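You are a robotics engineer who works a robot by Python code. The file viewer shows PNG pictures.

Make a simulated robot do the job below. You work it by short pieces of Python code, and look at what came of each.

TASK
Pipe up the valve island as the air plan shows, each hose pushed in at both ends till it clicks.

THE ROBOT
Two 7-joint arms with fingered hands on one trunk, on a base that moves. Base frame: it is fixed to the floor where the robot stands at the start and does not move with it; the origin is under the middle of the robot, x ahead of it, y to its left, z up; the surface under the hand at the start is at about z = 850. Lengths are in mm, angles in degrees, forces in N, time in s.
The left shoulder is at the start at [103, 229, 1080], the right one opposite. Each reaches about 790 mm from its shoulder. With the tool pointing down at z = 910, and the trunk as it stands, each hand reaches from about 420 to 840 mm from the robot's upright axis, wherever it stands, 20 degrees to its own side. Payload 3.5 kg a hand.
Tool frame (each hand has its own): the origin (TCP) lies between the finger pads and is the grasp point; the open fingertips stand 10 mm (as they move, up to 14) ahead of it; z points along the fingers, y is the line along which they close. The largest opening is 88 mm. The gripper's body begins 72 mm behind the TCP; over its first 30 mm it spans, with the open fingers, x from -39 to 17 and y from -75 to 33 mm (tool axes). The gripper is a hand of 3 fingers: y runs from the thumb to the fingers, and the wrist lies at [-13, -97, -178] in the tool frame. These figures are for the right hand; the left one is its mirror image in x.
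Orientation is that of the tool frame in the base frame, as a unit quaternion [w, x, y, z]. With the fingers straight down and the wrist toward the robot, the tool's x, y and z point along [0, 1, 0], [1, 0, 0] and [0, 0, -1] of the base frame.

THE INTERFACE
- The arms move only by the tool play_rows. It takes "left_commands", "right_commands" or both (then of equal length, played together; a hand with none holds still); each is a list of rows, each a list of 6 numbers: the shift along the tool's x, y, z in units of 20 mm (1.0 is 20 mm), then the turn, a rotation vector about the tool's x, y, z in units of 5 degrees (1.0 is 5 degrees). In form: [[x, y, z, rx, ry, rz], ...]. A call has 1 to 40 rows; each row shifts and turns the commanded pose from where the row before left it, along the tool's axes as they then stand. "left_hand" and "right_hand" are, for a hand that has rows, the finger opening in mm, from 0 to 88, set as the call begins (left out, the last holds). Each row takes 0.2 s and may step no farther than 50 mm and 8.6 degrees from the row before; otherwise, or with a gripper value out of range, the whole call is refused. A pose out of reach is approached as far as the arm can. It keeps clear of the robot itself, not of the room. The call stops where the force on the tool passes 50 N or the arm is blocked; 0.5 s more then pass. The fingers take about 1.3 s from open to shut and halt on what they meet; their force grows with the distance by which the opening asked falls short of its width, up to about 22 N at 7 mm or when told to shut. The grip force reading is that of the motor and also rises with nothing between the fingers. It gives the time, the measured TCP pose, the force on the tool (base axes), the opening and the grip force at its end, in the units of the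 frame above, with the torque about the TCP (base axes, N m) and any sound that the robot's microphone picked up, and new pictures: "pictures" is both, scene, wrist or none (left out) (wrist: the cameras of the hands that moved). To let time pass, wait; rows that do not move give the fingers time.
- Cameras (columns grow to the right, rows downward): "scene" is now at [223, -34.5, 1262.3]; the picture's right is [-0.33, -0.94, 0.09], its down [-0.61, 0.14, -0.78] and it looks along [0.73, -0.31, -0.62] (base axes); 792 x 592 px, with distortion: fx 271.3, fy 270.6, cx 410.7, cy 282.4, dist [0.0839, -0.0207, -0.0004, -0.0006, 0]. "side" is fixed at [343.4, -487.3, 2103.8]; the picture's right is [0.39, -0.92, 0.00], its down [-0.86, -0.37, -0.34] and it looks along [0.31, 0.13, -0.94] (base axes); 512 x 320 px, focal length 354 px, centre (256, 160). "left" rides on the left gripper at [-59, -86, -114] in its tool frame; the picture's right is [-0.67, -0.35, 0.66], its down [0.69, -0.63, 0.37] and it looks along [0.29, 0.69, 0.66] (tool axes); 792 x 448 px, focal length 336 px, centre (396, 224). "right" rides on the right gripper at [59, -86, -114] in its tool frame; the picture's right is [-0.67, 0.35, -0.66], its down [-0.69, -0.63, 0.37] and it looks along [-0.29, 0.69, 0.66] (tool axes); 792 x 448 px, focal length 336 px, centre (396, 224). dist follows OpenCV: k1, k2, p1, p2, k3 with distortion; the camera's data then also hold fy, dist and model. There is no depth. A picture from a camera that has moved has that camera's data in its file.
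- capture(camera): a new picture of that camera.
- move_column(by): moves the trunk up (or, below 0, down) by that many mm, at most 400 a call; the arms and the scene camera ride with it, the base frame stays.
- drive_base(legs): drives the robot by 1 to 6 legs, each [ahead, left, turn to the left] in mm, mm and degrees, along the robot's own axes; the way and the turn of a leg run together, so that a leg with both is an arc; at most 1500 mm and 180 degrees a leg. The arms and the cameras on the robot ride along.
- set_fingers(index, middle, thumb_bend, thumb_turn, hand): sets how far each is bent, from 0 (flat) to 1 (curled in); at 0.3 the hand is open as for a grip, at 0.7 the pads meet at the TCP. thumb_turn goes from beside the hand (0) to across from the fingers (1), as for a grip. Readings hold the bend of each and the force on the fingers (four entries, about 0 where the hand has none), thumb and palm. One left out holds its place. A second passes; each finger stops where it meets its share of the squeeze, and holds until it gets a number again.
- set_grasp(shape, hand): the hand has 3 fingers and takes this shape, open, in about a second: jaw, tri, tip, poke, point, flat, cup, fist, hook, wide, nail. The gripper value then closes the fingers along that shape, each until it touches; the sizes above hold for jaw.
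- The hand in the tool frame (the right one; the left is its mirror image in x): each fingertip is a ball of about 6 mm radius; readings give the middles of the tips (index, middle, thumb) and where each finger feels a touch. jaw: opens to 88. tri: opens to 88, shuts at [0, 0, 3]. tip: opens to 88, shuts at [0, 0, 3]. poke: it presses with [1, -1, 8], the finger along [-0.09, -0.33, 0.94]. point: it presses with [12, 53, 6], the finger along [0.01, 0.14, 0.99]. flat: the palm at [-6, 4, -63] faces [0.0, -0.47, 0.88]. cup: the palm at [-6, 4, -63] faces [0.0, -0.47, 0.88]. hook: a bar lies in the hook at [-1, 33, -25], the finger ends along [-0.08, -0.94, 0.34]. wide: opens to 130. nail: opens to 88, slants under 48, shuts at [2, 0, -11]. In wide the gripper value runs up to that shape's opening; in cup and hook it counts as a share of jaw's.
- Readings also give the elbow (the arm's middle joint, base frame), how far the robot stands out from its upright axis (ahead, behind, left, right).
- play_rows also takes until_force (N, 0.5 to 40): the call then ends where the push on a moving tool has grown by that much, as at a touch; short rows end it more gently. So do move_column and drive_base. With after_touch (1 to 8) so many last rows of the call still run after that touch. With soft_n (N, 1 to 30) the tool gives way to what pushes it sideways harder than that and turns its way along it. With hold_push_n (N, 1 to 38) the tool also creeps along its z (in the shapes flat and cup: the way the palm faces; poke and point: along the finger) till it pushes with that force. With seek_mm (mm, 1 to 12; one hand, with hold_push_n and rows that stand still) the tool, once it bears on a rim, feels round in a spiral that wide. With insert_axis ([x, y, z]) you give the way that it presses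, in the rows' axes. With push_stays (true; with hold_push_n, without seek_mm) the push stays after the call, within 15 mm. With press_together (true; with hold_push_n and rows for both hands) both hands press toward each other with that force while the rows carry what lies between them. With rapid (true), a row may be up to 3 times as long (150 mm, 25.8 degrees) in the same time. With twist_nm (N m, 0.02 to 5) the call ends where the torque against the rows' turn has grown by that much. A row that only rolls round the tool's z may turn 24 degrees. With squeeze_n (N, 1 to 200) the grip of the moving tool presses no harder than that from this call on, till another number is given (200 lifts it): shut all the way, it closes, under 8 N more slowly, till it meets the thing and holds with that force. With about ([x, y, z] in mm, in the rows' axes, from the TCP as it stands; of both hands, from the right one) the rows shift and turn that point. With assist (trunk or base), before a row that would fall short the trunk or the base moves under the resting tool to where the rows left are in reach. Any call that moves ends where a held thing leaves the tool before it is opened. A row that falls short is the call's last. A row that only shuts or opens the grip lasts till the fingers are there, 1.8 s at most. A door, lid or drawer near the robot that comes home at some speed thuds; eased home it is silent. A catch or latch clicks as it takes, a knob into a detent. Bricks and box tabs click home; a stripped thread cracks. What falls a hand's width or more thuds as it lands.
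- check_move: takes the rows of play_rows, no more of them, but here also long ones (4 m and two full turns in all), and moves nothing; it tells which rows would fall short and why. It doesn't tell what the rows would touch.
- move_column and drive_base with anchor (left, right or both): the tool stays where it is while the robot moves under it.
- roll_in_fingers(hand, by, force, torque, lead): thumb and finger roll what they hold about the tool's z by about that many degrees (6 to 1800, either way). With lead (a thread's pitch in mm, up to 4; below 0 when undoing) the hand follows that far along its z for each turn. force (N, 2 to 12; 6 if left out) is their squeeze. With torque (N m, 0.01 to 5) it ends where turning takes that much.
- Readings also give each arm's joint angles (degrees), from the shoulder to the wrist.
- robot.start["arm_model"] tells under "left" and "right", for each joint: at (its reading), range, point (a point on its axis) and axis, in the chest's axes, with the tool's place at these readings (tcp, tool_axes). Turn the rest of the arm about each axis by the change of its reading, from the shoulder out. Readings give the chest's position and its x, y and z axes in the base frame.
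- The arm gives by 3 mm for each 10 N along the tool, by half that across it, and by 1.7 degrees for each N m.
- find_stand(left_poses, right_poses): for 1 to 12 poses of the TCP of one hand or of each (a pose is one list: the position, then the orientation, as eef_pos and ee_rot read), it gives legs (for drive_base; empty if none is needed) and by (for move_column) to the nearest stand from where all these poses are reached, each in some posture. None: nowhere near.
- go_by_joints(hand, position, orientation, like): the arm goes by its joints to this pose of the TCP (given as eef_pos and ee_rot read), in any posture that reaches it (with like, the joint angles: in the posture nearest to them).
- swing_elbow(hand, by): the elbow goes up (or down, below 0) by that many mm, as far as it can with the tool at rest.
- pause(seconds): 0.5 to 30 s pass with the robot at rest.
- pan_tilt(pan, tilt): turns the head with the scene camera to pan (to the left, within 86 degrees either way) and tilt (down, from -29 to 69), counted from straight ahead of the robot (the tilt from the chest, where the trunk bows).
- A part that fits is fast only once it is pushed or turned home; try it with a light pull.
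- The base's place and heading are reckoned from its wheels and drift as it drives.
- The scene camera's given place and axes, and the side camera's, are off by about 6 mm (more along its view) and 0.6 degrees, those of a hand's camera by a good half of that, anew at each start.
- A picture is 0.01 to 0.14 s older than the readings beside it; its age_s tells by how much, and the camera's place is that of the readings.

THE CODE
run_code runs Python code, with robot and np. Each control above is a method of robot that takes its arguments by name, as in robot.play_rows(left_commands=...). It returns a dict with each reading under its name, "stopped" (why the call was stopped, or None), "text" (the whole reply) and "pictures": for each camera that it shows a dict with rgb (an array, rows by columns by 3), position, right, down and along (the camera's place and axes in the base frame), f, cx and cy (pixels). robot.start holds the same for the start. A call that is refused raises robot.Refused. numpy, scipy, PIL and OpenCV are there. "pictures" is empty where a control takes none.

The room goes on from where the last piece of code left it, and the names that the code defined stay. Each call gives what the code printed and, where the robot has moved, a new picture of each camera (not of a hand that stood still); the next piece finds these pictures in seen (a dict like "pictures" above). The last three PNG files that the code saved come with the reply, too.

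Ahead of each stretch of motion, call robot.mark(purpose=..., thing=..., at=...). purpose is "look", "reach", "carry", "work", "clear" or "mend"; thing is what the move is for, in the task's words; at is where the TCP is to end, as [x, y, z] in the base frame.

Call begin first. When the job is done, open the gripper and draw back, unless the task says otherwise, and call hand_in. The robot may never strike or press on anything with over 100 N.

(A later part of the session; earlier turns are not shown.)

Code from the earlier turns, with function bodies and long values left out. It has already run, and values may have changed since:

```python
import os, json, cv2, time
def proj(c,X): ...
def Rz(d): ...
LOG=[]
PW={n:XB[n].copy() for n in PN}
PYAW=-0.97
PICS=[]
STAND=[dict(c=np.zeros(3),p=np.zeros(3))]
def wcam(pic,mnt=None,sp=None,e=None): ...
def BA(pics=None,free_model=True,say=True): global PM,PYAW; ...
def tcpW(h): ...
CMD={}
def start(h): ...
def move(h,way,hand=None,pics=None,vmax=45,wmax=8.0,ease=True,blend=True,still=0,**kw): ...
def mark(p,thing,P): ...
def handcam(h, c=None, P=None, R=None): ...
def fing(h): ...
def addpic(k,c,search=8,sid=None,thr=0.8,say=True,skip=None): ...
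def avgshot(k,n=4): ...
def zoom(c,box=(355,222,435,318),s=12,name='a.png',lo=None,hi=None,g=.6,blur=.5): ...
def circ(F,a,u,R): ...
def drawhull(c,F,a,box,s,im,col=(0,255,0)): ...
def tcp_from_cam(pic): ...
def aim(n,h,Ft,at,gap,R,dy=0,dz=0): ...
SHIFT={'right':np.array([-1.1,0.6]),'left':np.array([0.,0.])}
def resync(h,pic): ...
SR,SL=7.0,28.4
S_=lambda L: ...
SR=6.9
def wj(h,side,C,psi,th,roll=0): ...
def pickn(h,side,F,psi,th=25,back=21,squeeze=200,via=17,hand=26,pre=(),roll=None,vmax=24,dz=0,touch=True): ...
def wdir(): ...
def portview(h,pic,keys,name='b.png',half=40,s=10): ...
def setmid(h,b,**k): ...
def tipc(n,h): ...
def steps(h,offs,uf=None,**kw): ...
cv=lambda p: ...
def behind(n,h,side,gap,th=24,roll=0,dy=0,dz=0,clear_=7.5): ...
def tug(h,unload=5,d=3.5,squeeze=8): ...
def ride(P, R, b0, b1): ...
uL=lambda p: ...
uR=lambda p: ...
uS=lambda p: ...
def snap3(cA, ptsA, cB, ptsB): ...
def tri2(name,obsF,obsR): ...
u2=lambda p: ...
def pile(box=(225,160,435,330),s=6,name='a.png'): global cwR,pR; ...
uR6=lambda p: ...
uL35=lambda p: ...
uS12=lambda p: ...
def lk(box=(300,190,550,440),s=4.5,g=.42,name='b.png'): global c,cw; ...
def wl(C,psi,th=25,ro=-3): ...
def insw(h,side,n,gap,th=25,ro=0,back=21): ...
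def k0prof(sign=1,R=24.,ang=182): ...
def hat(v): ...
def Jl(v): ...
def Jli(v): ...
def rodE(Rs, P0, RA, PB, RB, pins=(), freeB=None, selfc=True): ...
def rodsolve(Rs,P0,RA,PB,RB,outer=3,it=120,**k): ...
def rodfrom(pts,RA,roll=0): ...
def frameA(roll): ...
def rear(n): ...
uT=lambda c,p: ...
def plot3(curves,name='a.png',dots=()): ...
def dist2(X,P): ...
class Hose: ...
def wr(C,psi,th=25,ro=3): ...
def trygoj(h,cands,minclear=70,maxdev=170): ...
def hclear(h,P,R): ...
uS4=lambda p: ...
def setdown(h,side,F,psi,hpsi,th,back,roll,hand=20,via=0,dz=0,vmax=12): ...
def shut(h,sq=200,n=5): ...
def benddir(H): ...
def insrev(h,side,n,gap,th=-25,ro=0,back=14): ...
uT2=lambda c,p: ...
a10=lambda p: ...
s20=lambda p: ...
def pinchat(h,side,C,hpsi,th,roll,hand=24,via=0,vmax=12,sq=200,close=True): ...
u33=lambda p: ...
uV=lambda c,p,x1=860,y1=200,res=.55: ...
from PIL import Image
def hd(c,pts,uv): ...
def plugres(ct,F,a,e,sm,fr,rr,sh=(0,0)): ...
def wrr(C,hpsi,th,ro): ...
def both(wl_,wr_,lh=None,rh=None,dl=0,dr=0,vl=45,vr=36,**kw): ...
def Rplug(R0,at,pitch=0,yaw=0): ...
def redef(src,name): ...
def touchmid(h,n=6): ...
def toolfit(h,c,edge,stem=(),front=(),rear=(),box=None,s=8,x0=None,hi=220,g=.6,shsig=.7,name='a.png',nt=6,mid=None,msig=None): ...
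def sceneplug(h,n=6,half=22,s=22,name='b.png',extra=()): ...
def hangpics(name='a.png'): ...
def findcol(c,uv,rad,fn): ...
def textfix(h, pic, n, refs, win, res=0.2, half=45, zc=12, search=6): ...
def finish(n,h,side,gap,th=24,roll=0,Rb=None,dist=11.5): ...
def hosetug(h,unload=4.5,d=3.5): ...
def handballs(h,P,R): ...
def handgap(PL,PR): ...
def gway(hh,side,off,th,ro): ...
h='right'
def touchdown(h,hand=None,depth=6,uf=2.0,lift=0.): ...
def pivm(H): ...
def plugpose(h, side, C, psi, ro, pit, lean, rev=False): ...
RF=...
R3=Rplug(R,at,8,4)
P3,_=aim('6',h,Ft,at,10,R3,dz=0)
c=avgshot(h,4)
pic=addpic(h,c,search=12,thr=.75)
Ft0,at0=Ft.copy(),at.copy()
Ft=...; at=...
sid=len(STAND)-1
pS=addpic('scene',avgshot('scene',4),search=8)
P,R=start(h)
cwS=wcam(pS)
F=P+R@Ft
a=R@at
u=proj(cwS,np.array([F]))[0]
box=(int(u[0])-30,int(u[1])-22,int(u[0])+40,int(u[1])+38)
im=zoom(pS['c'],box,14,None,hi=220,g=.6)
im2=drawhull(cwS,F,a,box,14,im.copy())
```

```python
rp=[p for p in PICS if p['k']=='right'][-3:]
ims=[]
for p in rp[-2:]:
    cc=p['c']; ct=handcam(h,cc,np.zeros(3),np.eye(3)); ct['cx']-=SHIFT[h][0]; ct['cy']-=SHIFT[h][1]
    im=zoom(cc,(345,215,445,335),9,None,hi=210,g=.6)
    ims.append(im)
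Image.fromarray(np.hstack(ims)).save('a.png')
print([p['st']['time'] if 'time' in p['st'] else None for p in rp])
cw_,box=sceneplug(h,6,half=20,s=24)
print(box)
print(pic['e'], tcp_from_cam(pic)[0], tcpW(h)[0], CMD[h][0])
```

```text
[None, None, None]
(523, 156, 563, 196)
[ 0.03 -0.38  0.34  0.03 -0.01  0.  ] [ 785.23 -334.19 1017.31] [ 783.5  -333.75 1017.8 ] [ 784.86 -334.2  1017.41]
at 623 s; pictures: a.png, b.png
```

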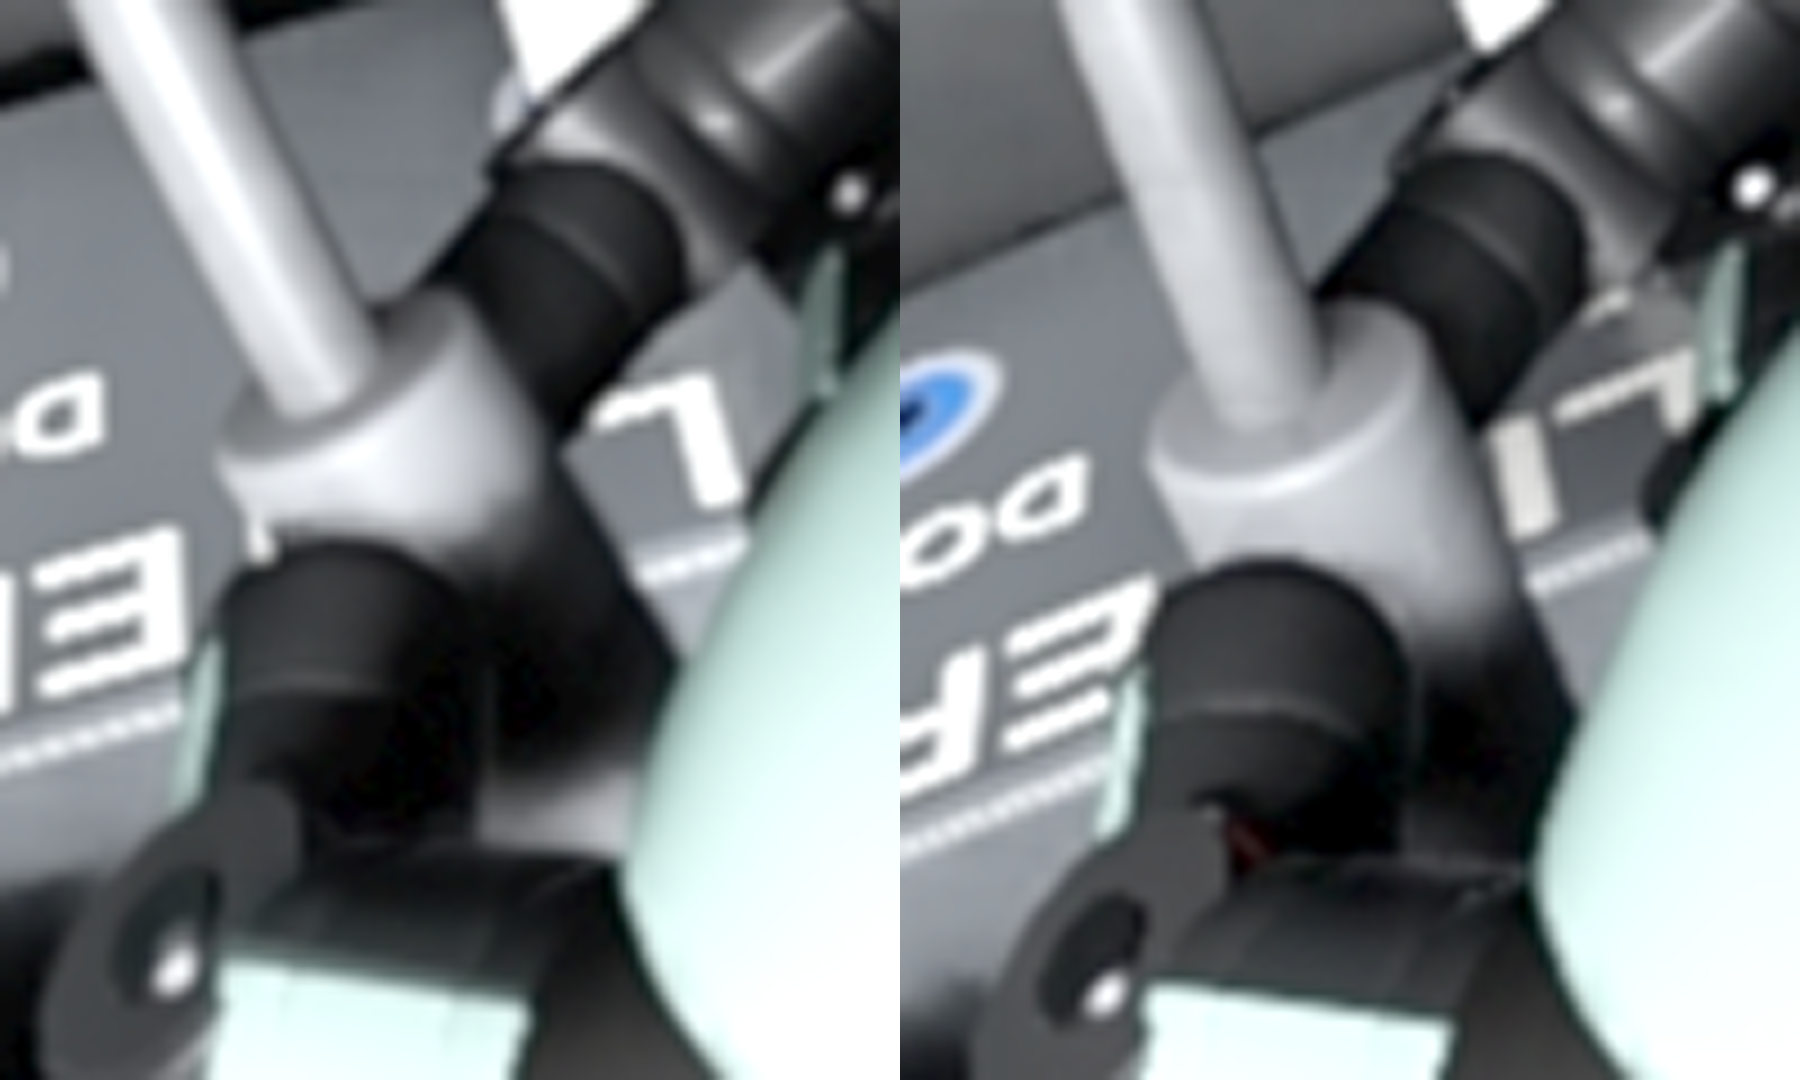

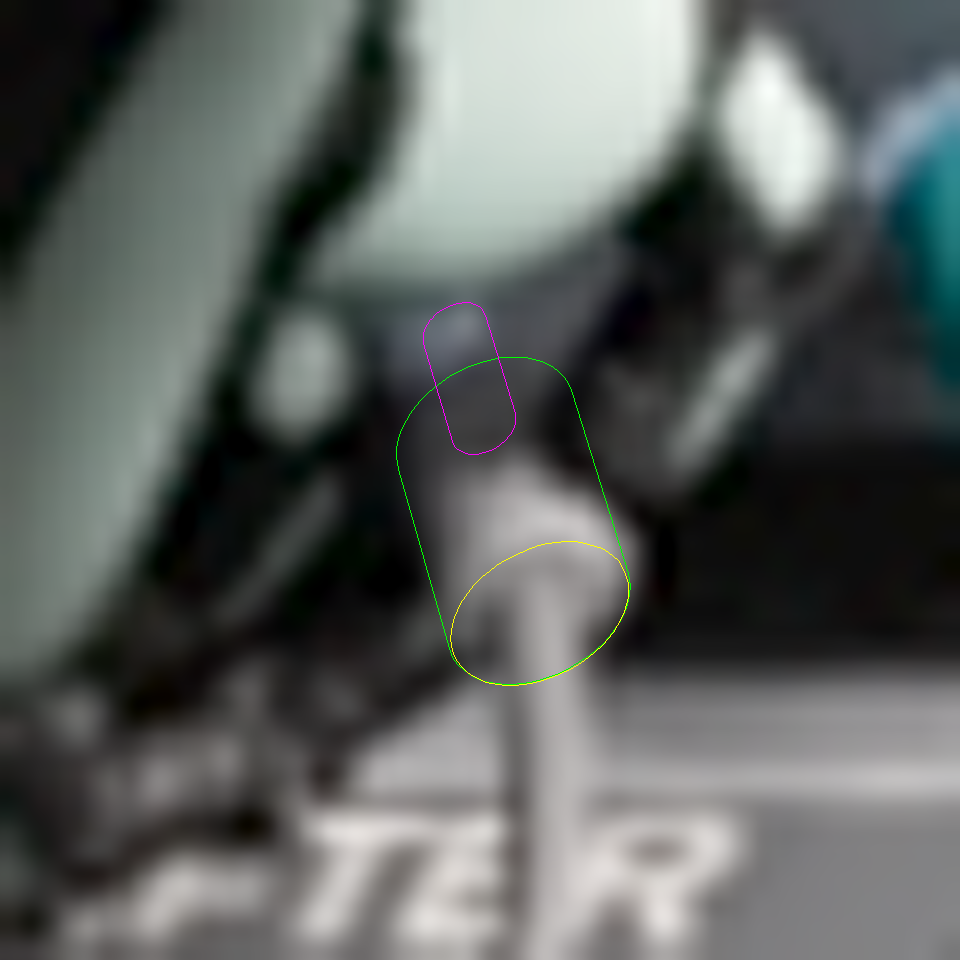

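```python
resync(h,pic)
Ft,at=toolfit(h,c,[(645,295),(690,390),(742,525),(795,680),(338,440),(378,520)],rear=[(327,395),(345,345),(375,310),(545,232),(600,243),(400,448),(470,442),(545,405),(605,350)],box=RF,s=10,x0=(Ft,at),hi=210,nt=1,scn=(cw_,box,24,[(-SL,(543,590),.45)]))
tipc('6',h)
P,R=start(h)
for pit,yaw in [(-4,-5),(-1,-2),(2,0),(4.5,0)]:
    R3=Rplug(R,at,pit,yaw)
    for gap in (5,-15.5):
        P3,_=aim('6',h,Ft,at,gap,R3)
        print(pit,yaw,gap,hclear(h,P3,R3))
for t,l in LOG[-4:]:
    print(t,l.get('right_touch'),l.get('right_finger_force') or [k for k in l if 'finger' in k][:6])
```

```text
front [-16.6  -3.1  -3.5] axis [-0.92 -0.08  0.39] +- [0.7 0.9] lean 23.2 yaw -5.2 shift/bias [-1.   0.9  0.2] tip [-30.8  -4.4   2.6] +- [0.4 0.8 0.7]
  res [-0.3  1.3  0.7 -1.5  0.3 -0.3  0.2 -0.8 -0.8  0.9  0.5  0.6  0.7 -0.5 -1.3 -0.3  0.5  0.5  0.2  1.   0.   0.   0.3 -0.2  1.9] pinch behind front 20.4 mid [  2.4  -1.4 -10.9] 1
  tip (est) rel port [-9.8 -4.6 -5.9] heading -5.4 pitch -3.6
-4 -5 5 [111.  92.  28.  32.  34.  39.  30.  65.]
-4 -5 -15.5 [91. 73.  9. 11. 13. 19.  9. 52.]
-1 -2 5 [116.  99.  33.  38.  38.  41.  32.  72.]
-1 -2 -15.5 [97. 79. 16. 17. 17. 20. 12. 57.]
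2 0 5 [120. 103.  38.  42.  40.  41.  35.  78.]
2 0 -15.5 [101.  84.  20.  22.  20.  21.  14.  63.]
4.5 0 5 [122. 106.  41.  44.  41.  41.  37.  82.]
4.5 0 -15.5 [103.  87.  22.  23.  20.  20.  16.  65.]
 [[1.7, 5.4, -10.4], None, [2.3, -7.6, -10.1]] ['left_finger forces', 'left_fingertips', 'right_finger forces', 'right_fingertips']
 [[1.8, 5.4, -12.0], None, [2.6, -7.9, -10.9]] ['left_finger forces', 'left_fingertips', 'right_finger forces', 'right_fingertips']
 [[3.0, 6.7, -10.9], None, [2.9, -7.3, -11.2]] ['left_finger forces', 'left_fingertips', 'right_finger forces', 'right_fingertips']
move [[3.5, 5.7, -10.9], None, [1.2, -8.4, -10.8]] ['left_finger forces', 'left_fingertips', 'right_finger forces', 'right_fingertips']
at 623 s; pictures: a.png
```

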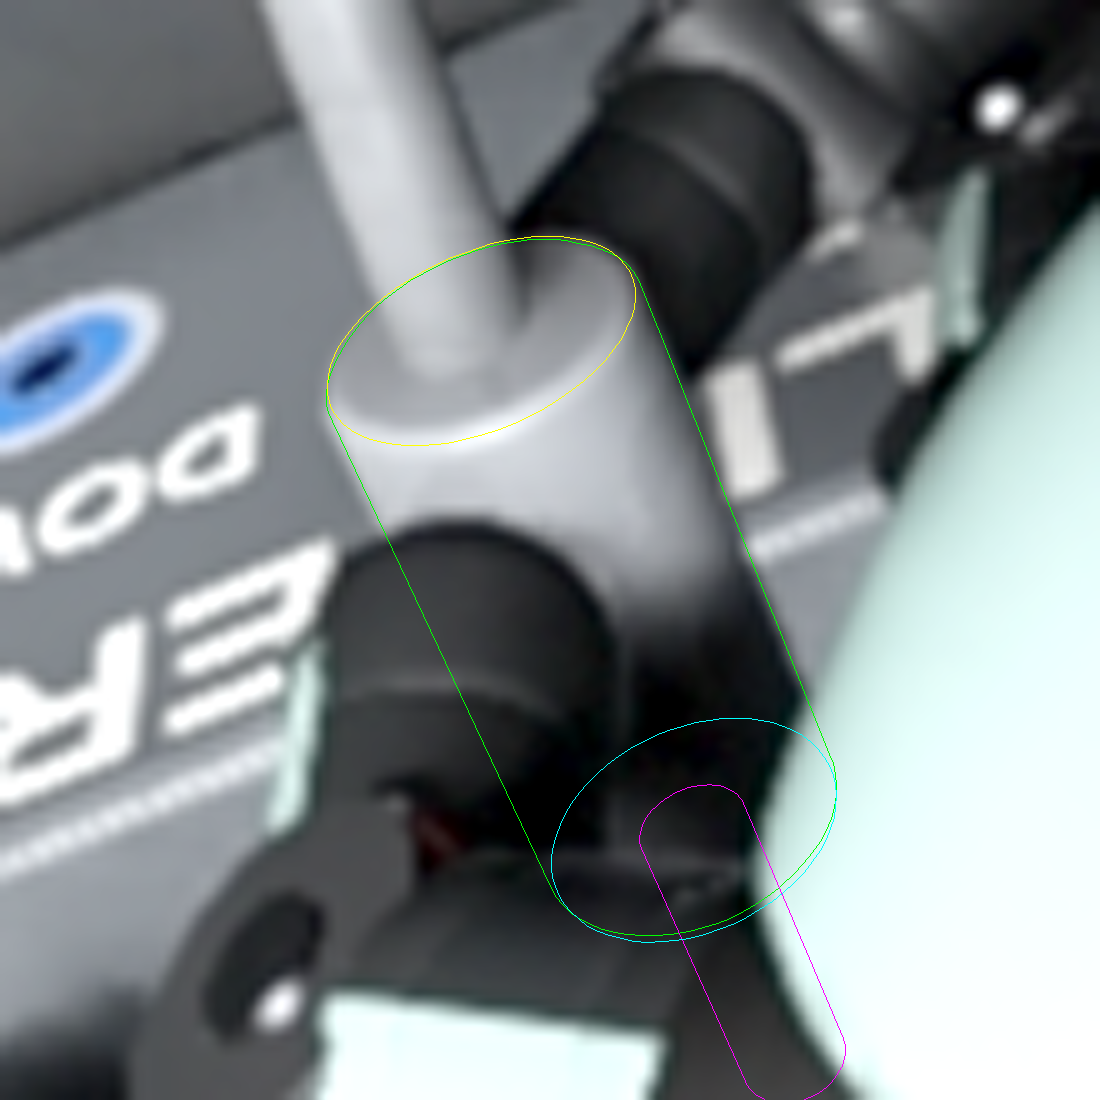

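```python
R3=Rplug(R,at,1,-1); P3,_=aim('6',h,Ft,at,4.5,R3,dz=0)
r=move(h,[(P3,R3)],vmax=6,wmax=2.5); fing(h)
c=avgshot(h,4); pic=addpic(h,c,search=12,thr=.75)
BA([p for p in PICS if p['s']==sid][-8:],free_model=False); resync(h,pic); tipc('6',h)
ct=handcam(h,c,np.zeros(3),np.eye(3)); ct['cx']-=-1.0; ct['cy']-=.9
Image.fromarray(drawhull(ct,Ft,at,RF,10,zoom(c,RF,10,None,hi=210,g=.6))).save('a.png')
cw_,box=sceneplug(h,6,half=20,s=24)
```

```text
right t=624.0 P=[ 791.4 -332.3 1021. ] F=[ 0.   1.1 -0.8] M=[ 0.03 -0.02 -0.05] w=9.2 g=9.5 q=[  94   44  -91   66 -132   96   86] el=[ 503. -382. 1247.] err=[ 0.4 -0.4  0.1] 0.3deg
   right_touch : [[3.4, 5.4, -11.0], None, [0.7, -7.5, -11.2]]
   right joints allow a turn about the tool's z of : [60.0, -40.0]
  tips [[3.2, 9.6, -11.2], [-7.0, -0.7, -48.6], [1.6, -11.9, -12.2]] ff [8.6, 0.0, 0.1, 0.0, 8.2, 0.1] touch [[3.4, 5.4, -11.0], None, [0.7, -7.5, -11.2]]
right 3 ports; offset [-0.  -1.1  1.1] spread [0.  1.  0.8] ncc 0.93 {'8': ([-0.4, 1.1], 0.93, 1.0), 'BLOW': ([-2.2, 0.4], 0.93, 1.0), 'DOWN': ([-1.1, 1.9], 0.94, 1.0)}
rms 0.25 panel [ 827.05   -1.04 1027.82  902.8 ] +- [0. 0. 0. 0.] pitch -49.97 stand [ 8.66  5.03 -1.  ] +- [0.47 0.75 0.06]
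  tip (est) rel port [-3.6 -0.  -0.5] heading -0.9 pitch 0.8
at 624 s; pictures: scene, right, side, a.png, b.png
```

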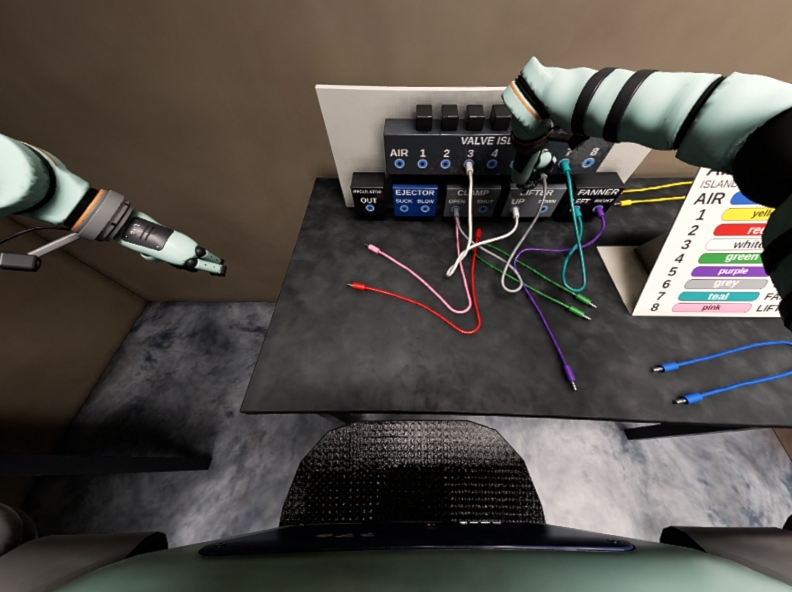

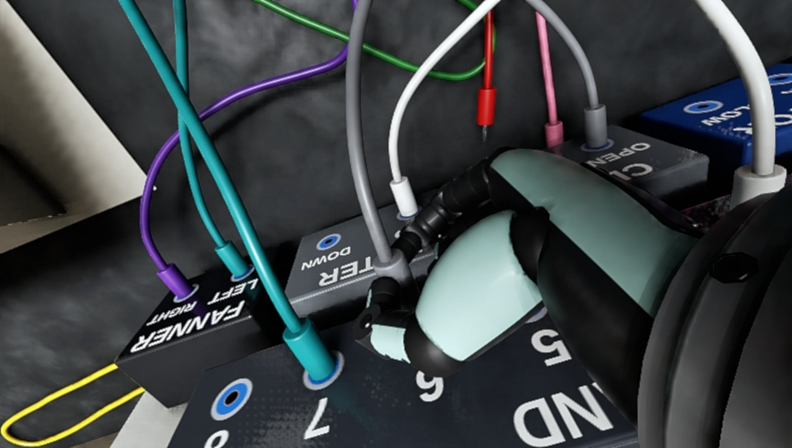

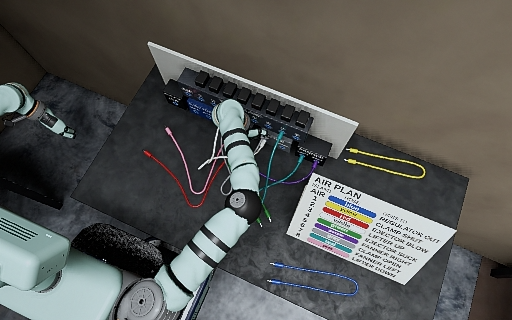

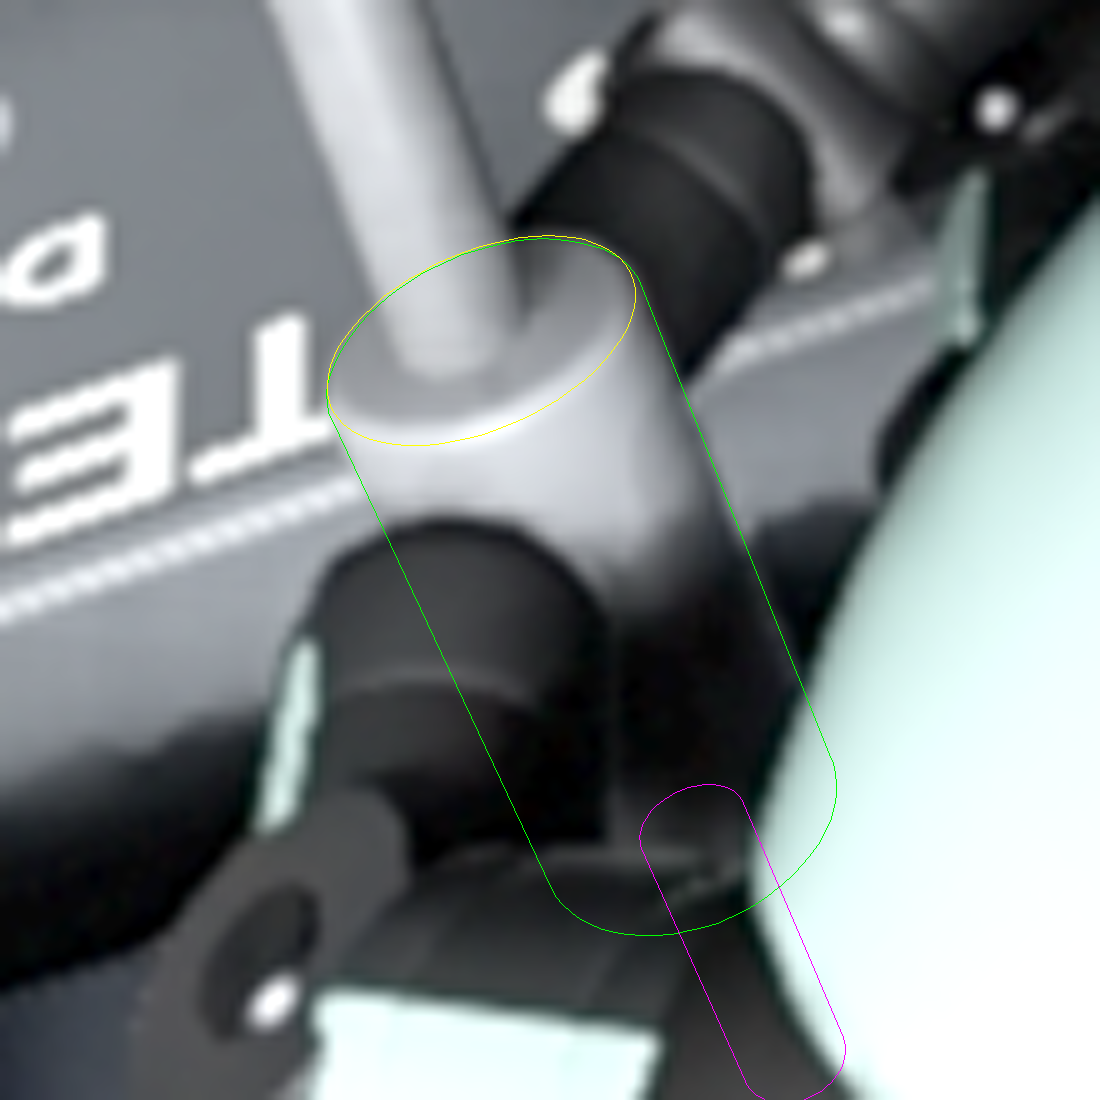

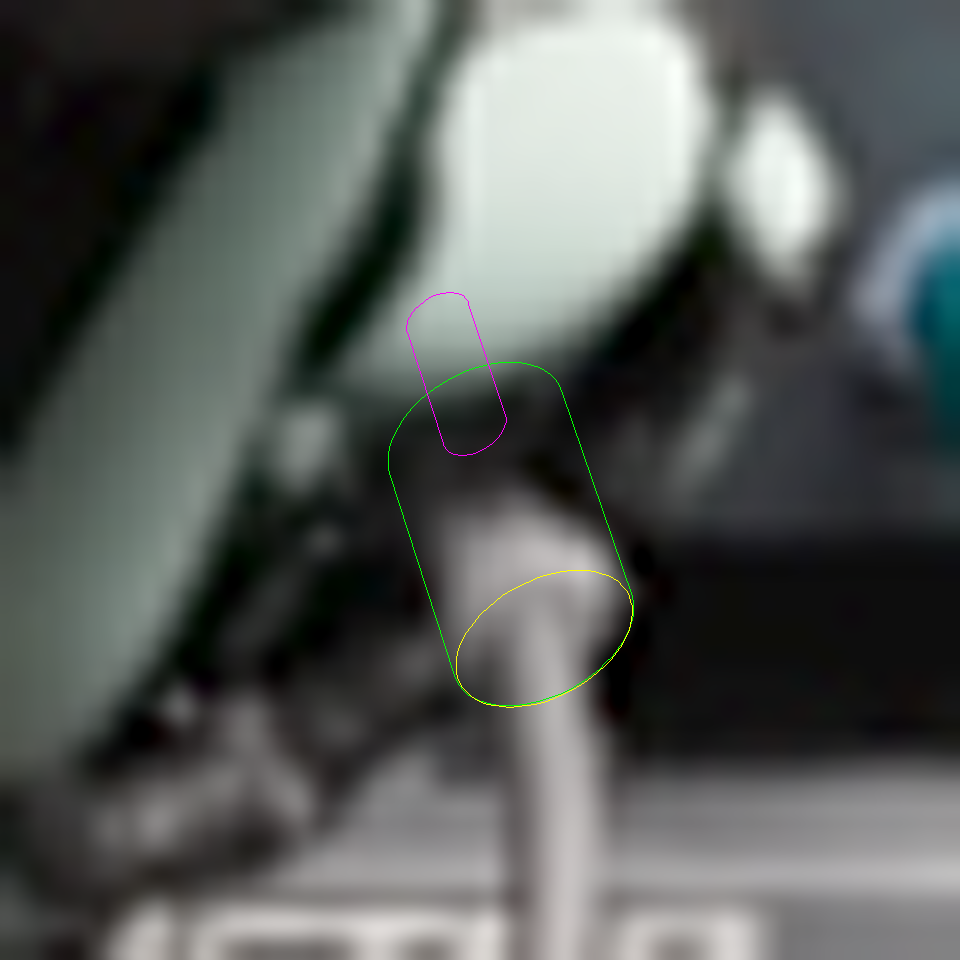

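```python
P,R=start(h); mark('work','grey hose',P+[18,0,0])
r=steps(h,[(2,0,-.2),(4,0,-.2),(6,0,-.2),(8,0,-.2),(10,0,-.1),(12,0,0)],uf=4.5); print(r['stopped']); tipc('6',h)
```

```text
right t=625.7 P=[ 801.6 -331.7 1021.5] F=[-2.4 -1.1  1.5] M=[ 0.01 -0.02  0.  ] w=9.3 g=22.6 q=[  94   42  -91   61 -132   95   84] el=[ 508. -376. 1244.] err=[-2.3  0.6  1. ] 0.1deg
   right_touch : [[5.0, 6.9, -10.6], None, [2.1, -7.4, -9.2]]
   right joints allow a turn about the tool's z of : [60.0, -30.0]
  tips [[3.4, 9.4, -11.3], [-7.0, -0.7, -48.6], [3.0, -11.1, -11.8]] ff [13.5, 0.0, 0.1, 0.0, 14.6, 0.0] touch [[5.0, 6.9, -10.6], None, [2.1, -7.4, -9.2]]
None
  tip (est) rel port [ 8.4 -0.  -0.5] heading -0.9 pitch 0.8
at 626 s; pictures: scene, right, side
```

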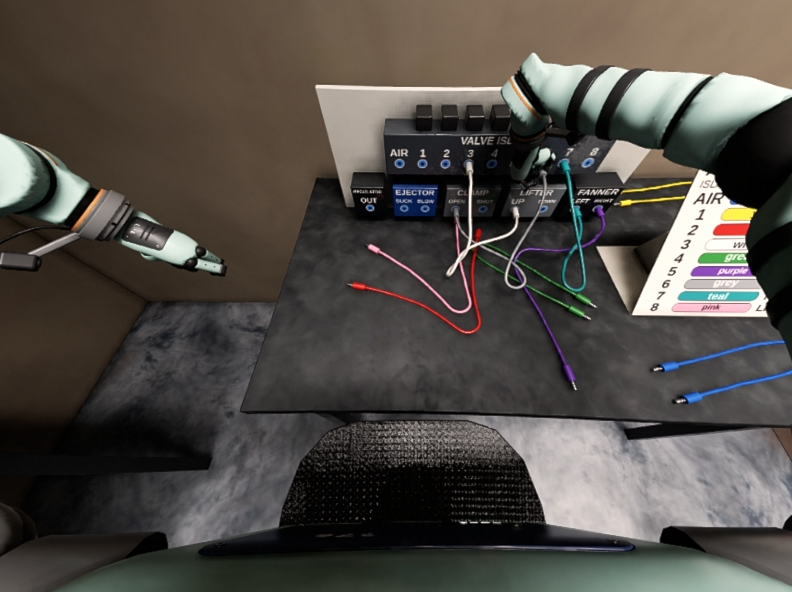

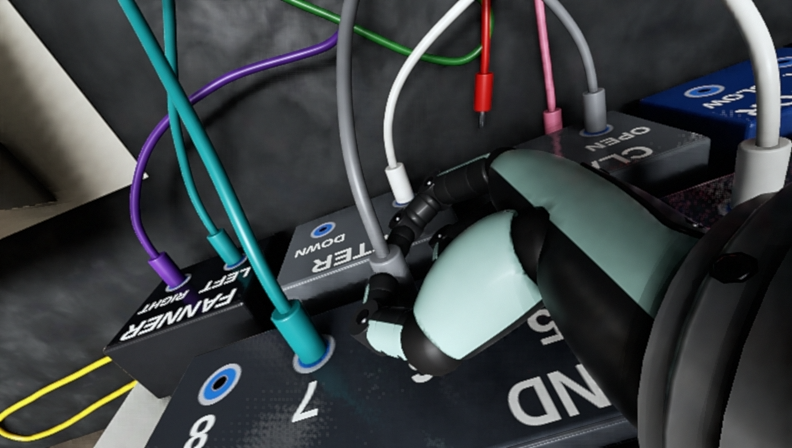

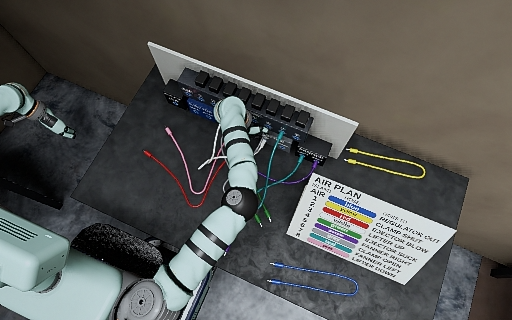

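```python
c=avgshot(h,4); pic=addpic(h,c,search=12,thr=.75)
BA([p for p in PICS if p['s']==sid][-8:],free_model=False); 
Pc,Rc=tcp_from_cam(pic); print(Pc, CMD[h][0])
ct=handcam(h,c,np.zeros(3),np.eye(3)); ct['cx']-=-1.0; ct['cy']-=.9
im=drawhull(ct,Ft,at,RF,10,zoom(c,RF,10,None,hi=210,g=.6))
cw=wcam(pic); cw['cx']-=-1.0*0; 
u=proj(cw,np.array([PW['6']+Rz(PYAW)@[-x,0,0] for x in (0,10,20,30,35,40)]))
for p in u: cv2.circle(im,tuple(((p-RF[:2])*10).astype(int)),5,(255,0,0),2)
Image.fromarray(im).save('a.png')
```

```text
right 3 ports; offset [0.  0.  0.3] spread [0.  1.1 0.9] ncc 0.91 {'8': ([0.5, 0.3], 0.92, 1.0), 'BLOW': ([-1.1, 0.2], 0.91, 1.0), 'DOWN': ([0.0, 1.1], 0.93, 1.0)}
rms 0.38 panel [ 827.05   -1.04 1027.82  902.8 ] +- [0. 0. 0. 0.] pitch -49.97 stand [ 8.59  5.   -1.  ] +- [0.42 0.69 0.06]
[ 803.72 -332.61 1020.94] [ 803.9  -332.21 1020.55]
at 626 s; pictures: a.png
```

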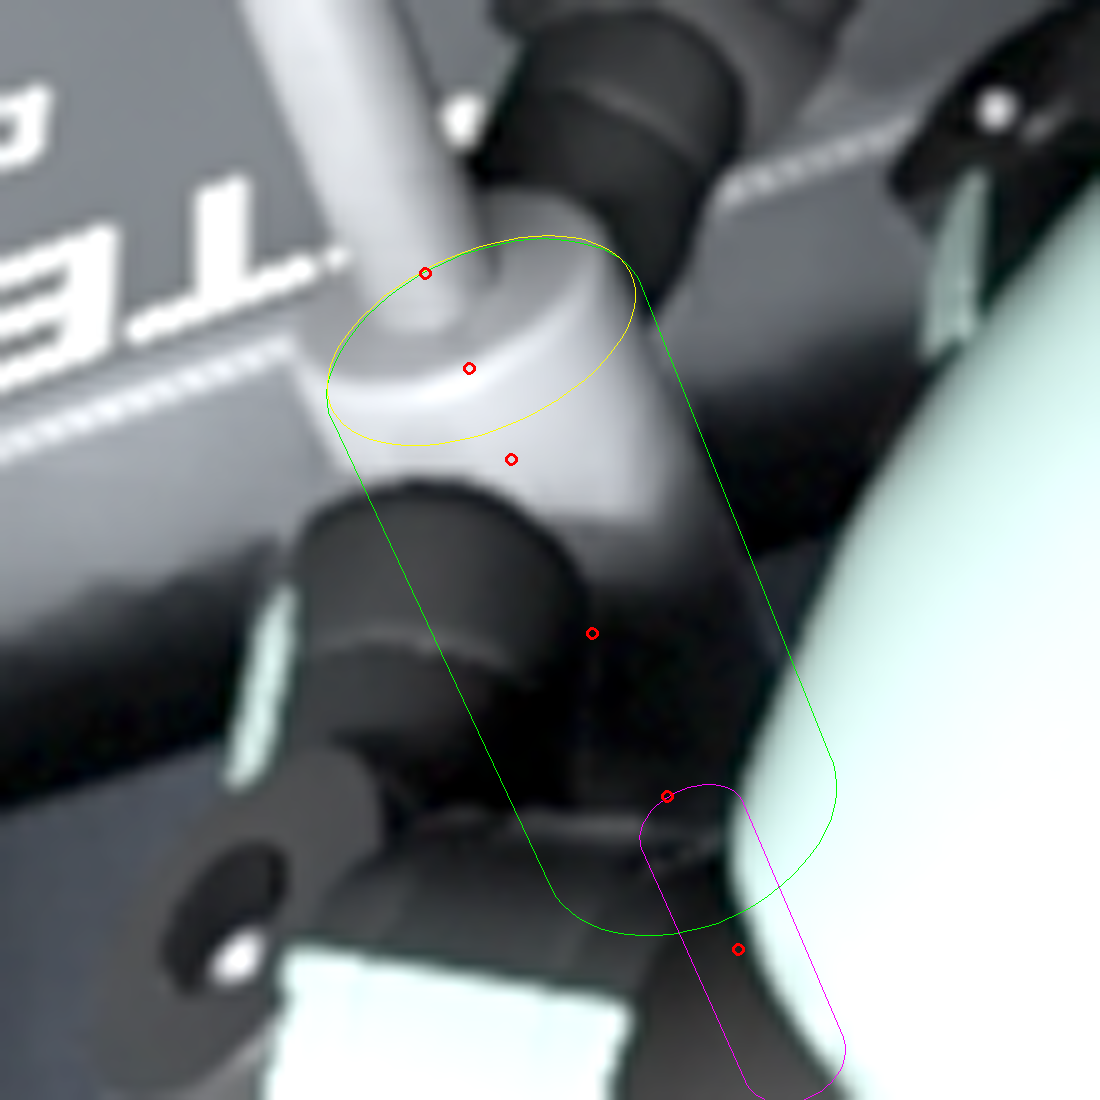

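```python
r=steps(h,[(2,0,.2),(4,0,.4),(6,0,.5),(8,0,.5),(10,0,.5),(12,0,.5),(13.5,0,.5)],uf=19); print(r['stopped']); print([l for l in r['text'].split('\n') if 'hear' in l or 'sound' in l]); tipc('6',h)
```

```text
right t=627.5 P=[ 811.4 -331.8 1020.5] F=[-16.1  -0.8  -3.1] M=[-0.01  0.01  0.15] w=9.4 g=21.9 q=[  94   39  -91   55 -131   94   81] el=[ 511. -363. 1240.] err=[-6.   0.6 -0.5] 0.3deg
   right_touch : [[1.2, 5.5, -9.5], None, [4.6, -7.6, -11.4]]
   right joints allow a turn about the tool's z of : [60.0, -20.0]
  tips [[2.9, 9.0, -10.9], [-7.0, -0.7, -48.6], [3.6, -10.9, -13.2]] ff [23.2, 0.0, 0.0, 0.0, 20.0, 0.0] touch [[1.2, 5.5, -9.5], None, [4.6, -7.6, -11.4]]
None
[]
  tip (est) rel port [21.9 -0.   0. ] heading -0.9 pitch 0.8
at 627 s; pictures: scene, right, side
```

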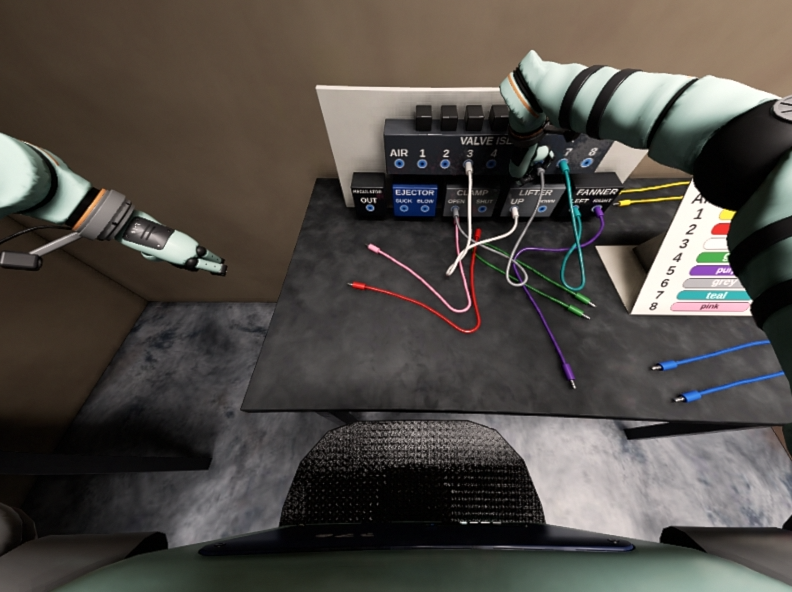

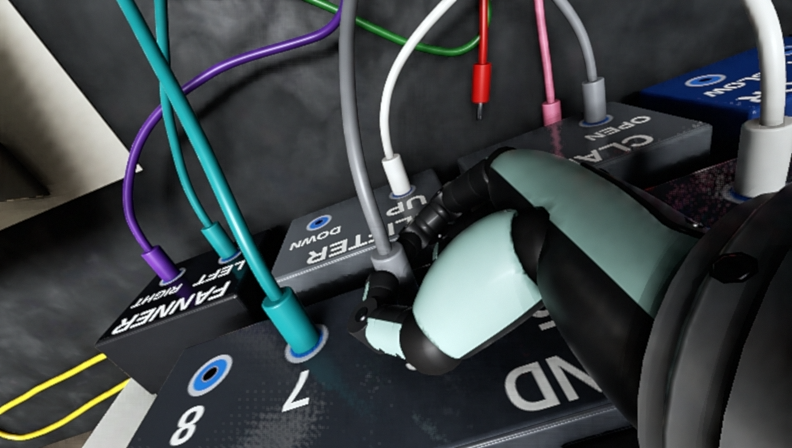

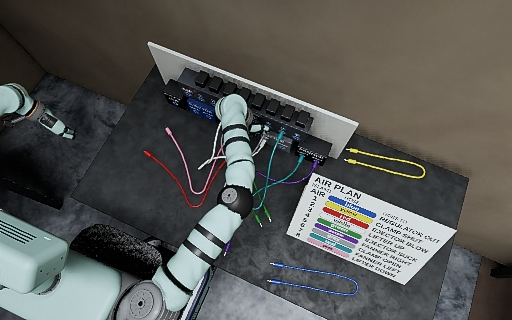

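```python
print(r['text'][:1500])
c=avgshot(h,4); pic=addpic(h,c,search=12,thr=.75)
BA([p for p in PICS if p['s']==sid][-8:],free_model=False); 
Pc,Rc=tcp_from_cam(pic); print(Pc, CMD[h][0])
def depthview(h,pic,n,box,s=10,hi=210,gaps=(0,2,4,6),name='a.png'):
    cw=wcam(pic); im=zoom(pic['c'],box,s,None,hi=hi,g=.6).copy(); ax_=Rz(PYAW)@[1,0,0]
    for g_,col in zip(gaps,[(255,0,0),(255,255,0),(0,255,0),(0,255,255)]):
        cv2.polylines(im,[((proj(cw,circ(PW[n]-ax_*(g_+SL),ax_,0,SR-.2))+.5-box[:2])*s).astype(np.int32)],True,col,1)
    Image.fromarray(im).save(name)
depthview(h,pic,'6',RF)
```

```text
t: 627.5
left_eef_pos: [536.9, 285.8, 1010.9]
left_ee_rot: [-0.033, 0.99, -0.082, 0.105]
left_ft_force: [-0.2, 0.2, -0.3]
left_moment: [-0.01, 0.03, 0.0]
left_gripper_width: 21.4
left_grip_force: 0.0
left_shape: nail
left_bend: [0.71, 0.93, 0.5, 1.0]
left_finger forces: [0.0, 0.1, 0.0, 0.1, 0.1, 0.0]
left_fingertips: [[-2.1, 17.4, -10.7], [6.7, -3.0, -40.0], [-1.3, -17.5, -10.9]]
left_joint angles: [41.4, 94.9, -41.7, 111.2, 145.4, -74.4, -64.0]
left_elbow: [265.0, 477.7, 1239.5]
right_eef_pos: [807.6, -325.4, 1020.5]
right_ee_rot: [0.152, -0.129, 0.845, -0.497]
right_ft_force: [-16.1, -0.8, -3.1]
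right_moment: [-0.01, 0.01, 0.15]
right_gripper_width: 9.4
right_grip_force: 21.9
right_shape: nail
right_bend: [0.74, 1.0, 0.5, 1.0]
right_finger forces: [23.2, 0.0, 0.0, 0.0, 20.0, 0.0]
right_fingertips: [[2.9, 9.0, -10.9], [-7.0, -0.7, -48.6], [3.6, -10.9, -13.2]]
right_touch: [[1.2, 5.5, -9.5], -, [4.6, -7.6, -11.4]]
right_joint angles: [93.7, 39.2, -90.8, 54.9, -130.7, 94.3, 80.6]
right_elbow: [507.6, -361.8, 1240.3]
right joints allow a turn about the tool's z of: [60.0, -20.0]
trunk travel left (down, up): [-275.0, 180.0]
robot x, y, heading: [151.9, -55.0, 1.1]
stands out: [659.0, 257.0, 599.0, 385.0]
chest position: [146.6, -55.4, 1201.9]
chest axes: [[0.9964, 0.0196, -0.0829], [-0.0198, 0.9998, -0.0006], [0.0828, 0.0023, 0.9966]]
head pan, tilt: [0.1, 52.0]
right 3 ports; offset [-0.  -0.4 -1.4] spread [0.  0.8 0.4] ncc 0.9 {'8': ([-0.4, -1.0], 0.91, 1.0), 'BLOW': ([0.3, -1.5], 0.91, 1.0), 'DOWN': ([-0.6, -1.4], 0.9, 1.0)}
rms 0.37 panel [ 827.05   -1.04 1027.82  902.8 ] +- [0. 0. 0. 0.] pitch -49.97 stand [ 8.54  5.08 -1.  ] +- [0.43 0.72 0.06]
[ 811.53 -332.83 1020.77] [ 817.4  -332.46 1021.05]
at 627 s; pictures: a.png
```

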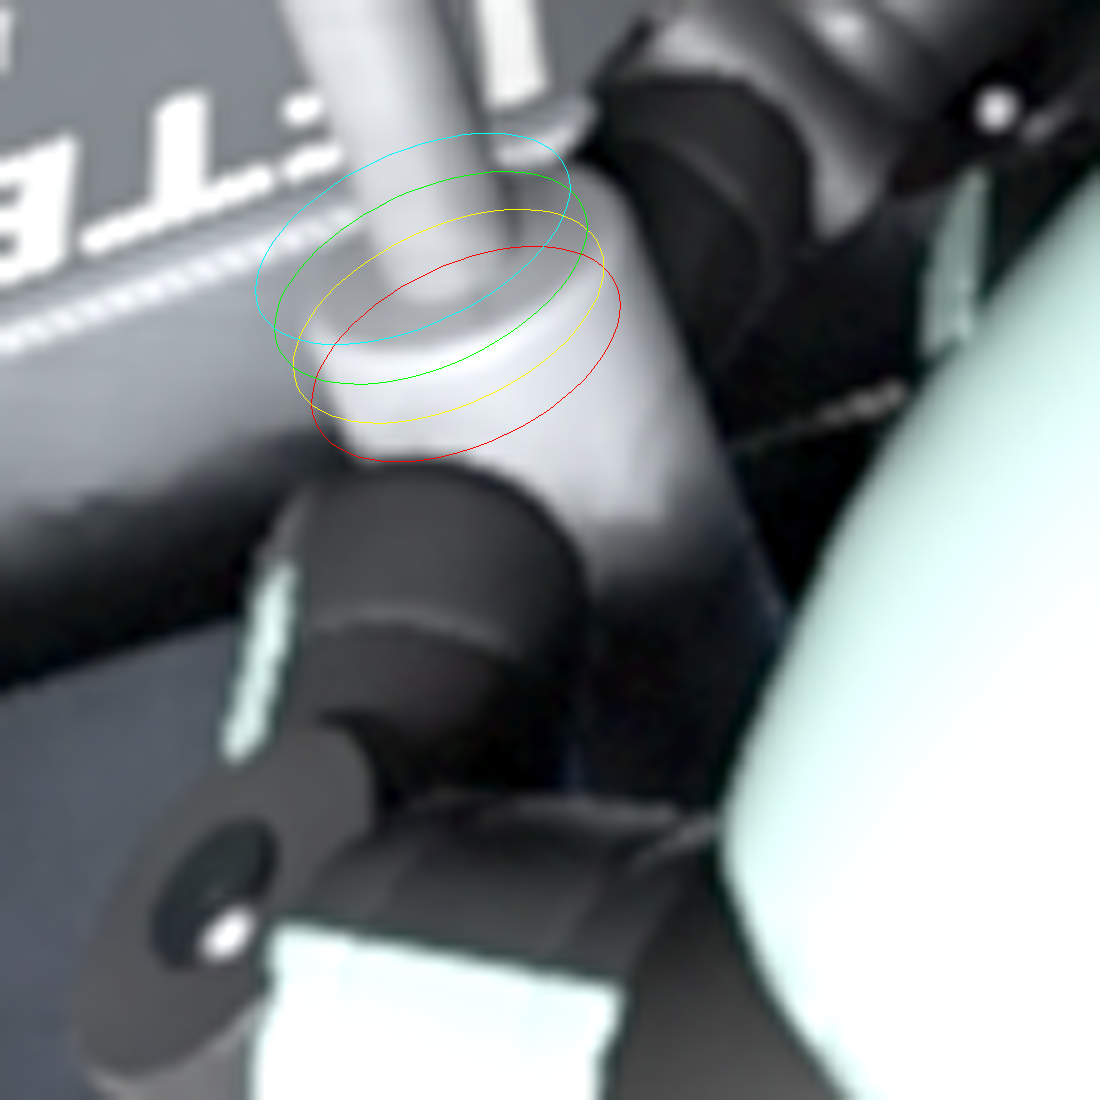

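```python
r=steps(h,[(1.3,0,.2),(2.6,0,.4),(3.9,0,.5),(4.5,0,.5)],uf=9); print(r['stopped']); print([l for l in r['text'].split('\n') if 'hear' in l or 'sound' in l]); tipc('6',h)
c=avgshot(h,3); pic=addpic(h,c,search=12,thr=.75)
BA([p for p in PICS if p['s']==sid][-8:],free_model=False); depthview(h,pic,'6',RF); depthview(h,pic,'7',(240,265,350,375),name='b.png')
```

```text
right t=628.5 P=[ 814.7 -332.9 1021.7] F=[-17.2  -1.8  -1.6] M=[ 0.02 -0.04  0.14] w=10.2 g=21.8 q=[  94   38  -91   52 -130   94   79] el=[ 508. -354. 1236.] err=[-7.2 -0.4  0.2] 0.3deg
   right_touch : [[1.1, 5.8, -10.5], None, [3.6, -6.6, -12.1]]
   right joints allow a turn about the tool's z of : [60.0, -20.0]
   heard : snap
  tips [[2.9, 9.0, -10.9], [-7.0, -0.7, -48.6], [4.6, -11.0, -13.1]] ff [22.4, 0.0, 0.0, 0.0, 20.7, 0.0] touch [[1.1, 5.8, -10.5], None, [3.6, -6.6, -12.1]]
None
['heard: snap']
  tip (est) rel port [26.4 -0.   0.5] heading -0.9 pitch 0.8
right 3 ports; offset [0.  1.2 1.5] spread [0.  1.5 0.8] ncc 0.9 {'8': ([1.5, 0.7], 0.92, 1.0), 'BLOW': ([-0.3, 1.6], 0.9, 1.0), 'DOWN': ([1.2, 1.5], 0.91, 1.0)}
rms 0.4 panel [ 827.05   -1.04 1027.82  902.8 ] +- [0. 0. 0. 0.] pitch -49.97 stand [ 8.47  5.14 -1.01] +- [0.42 0.74 0.06]
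at 629 s; pictures: scene, right, side, a.png, b.png
```

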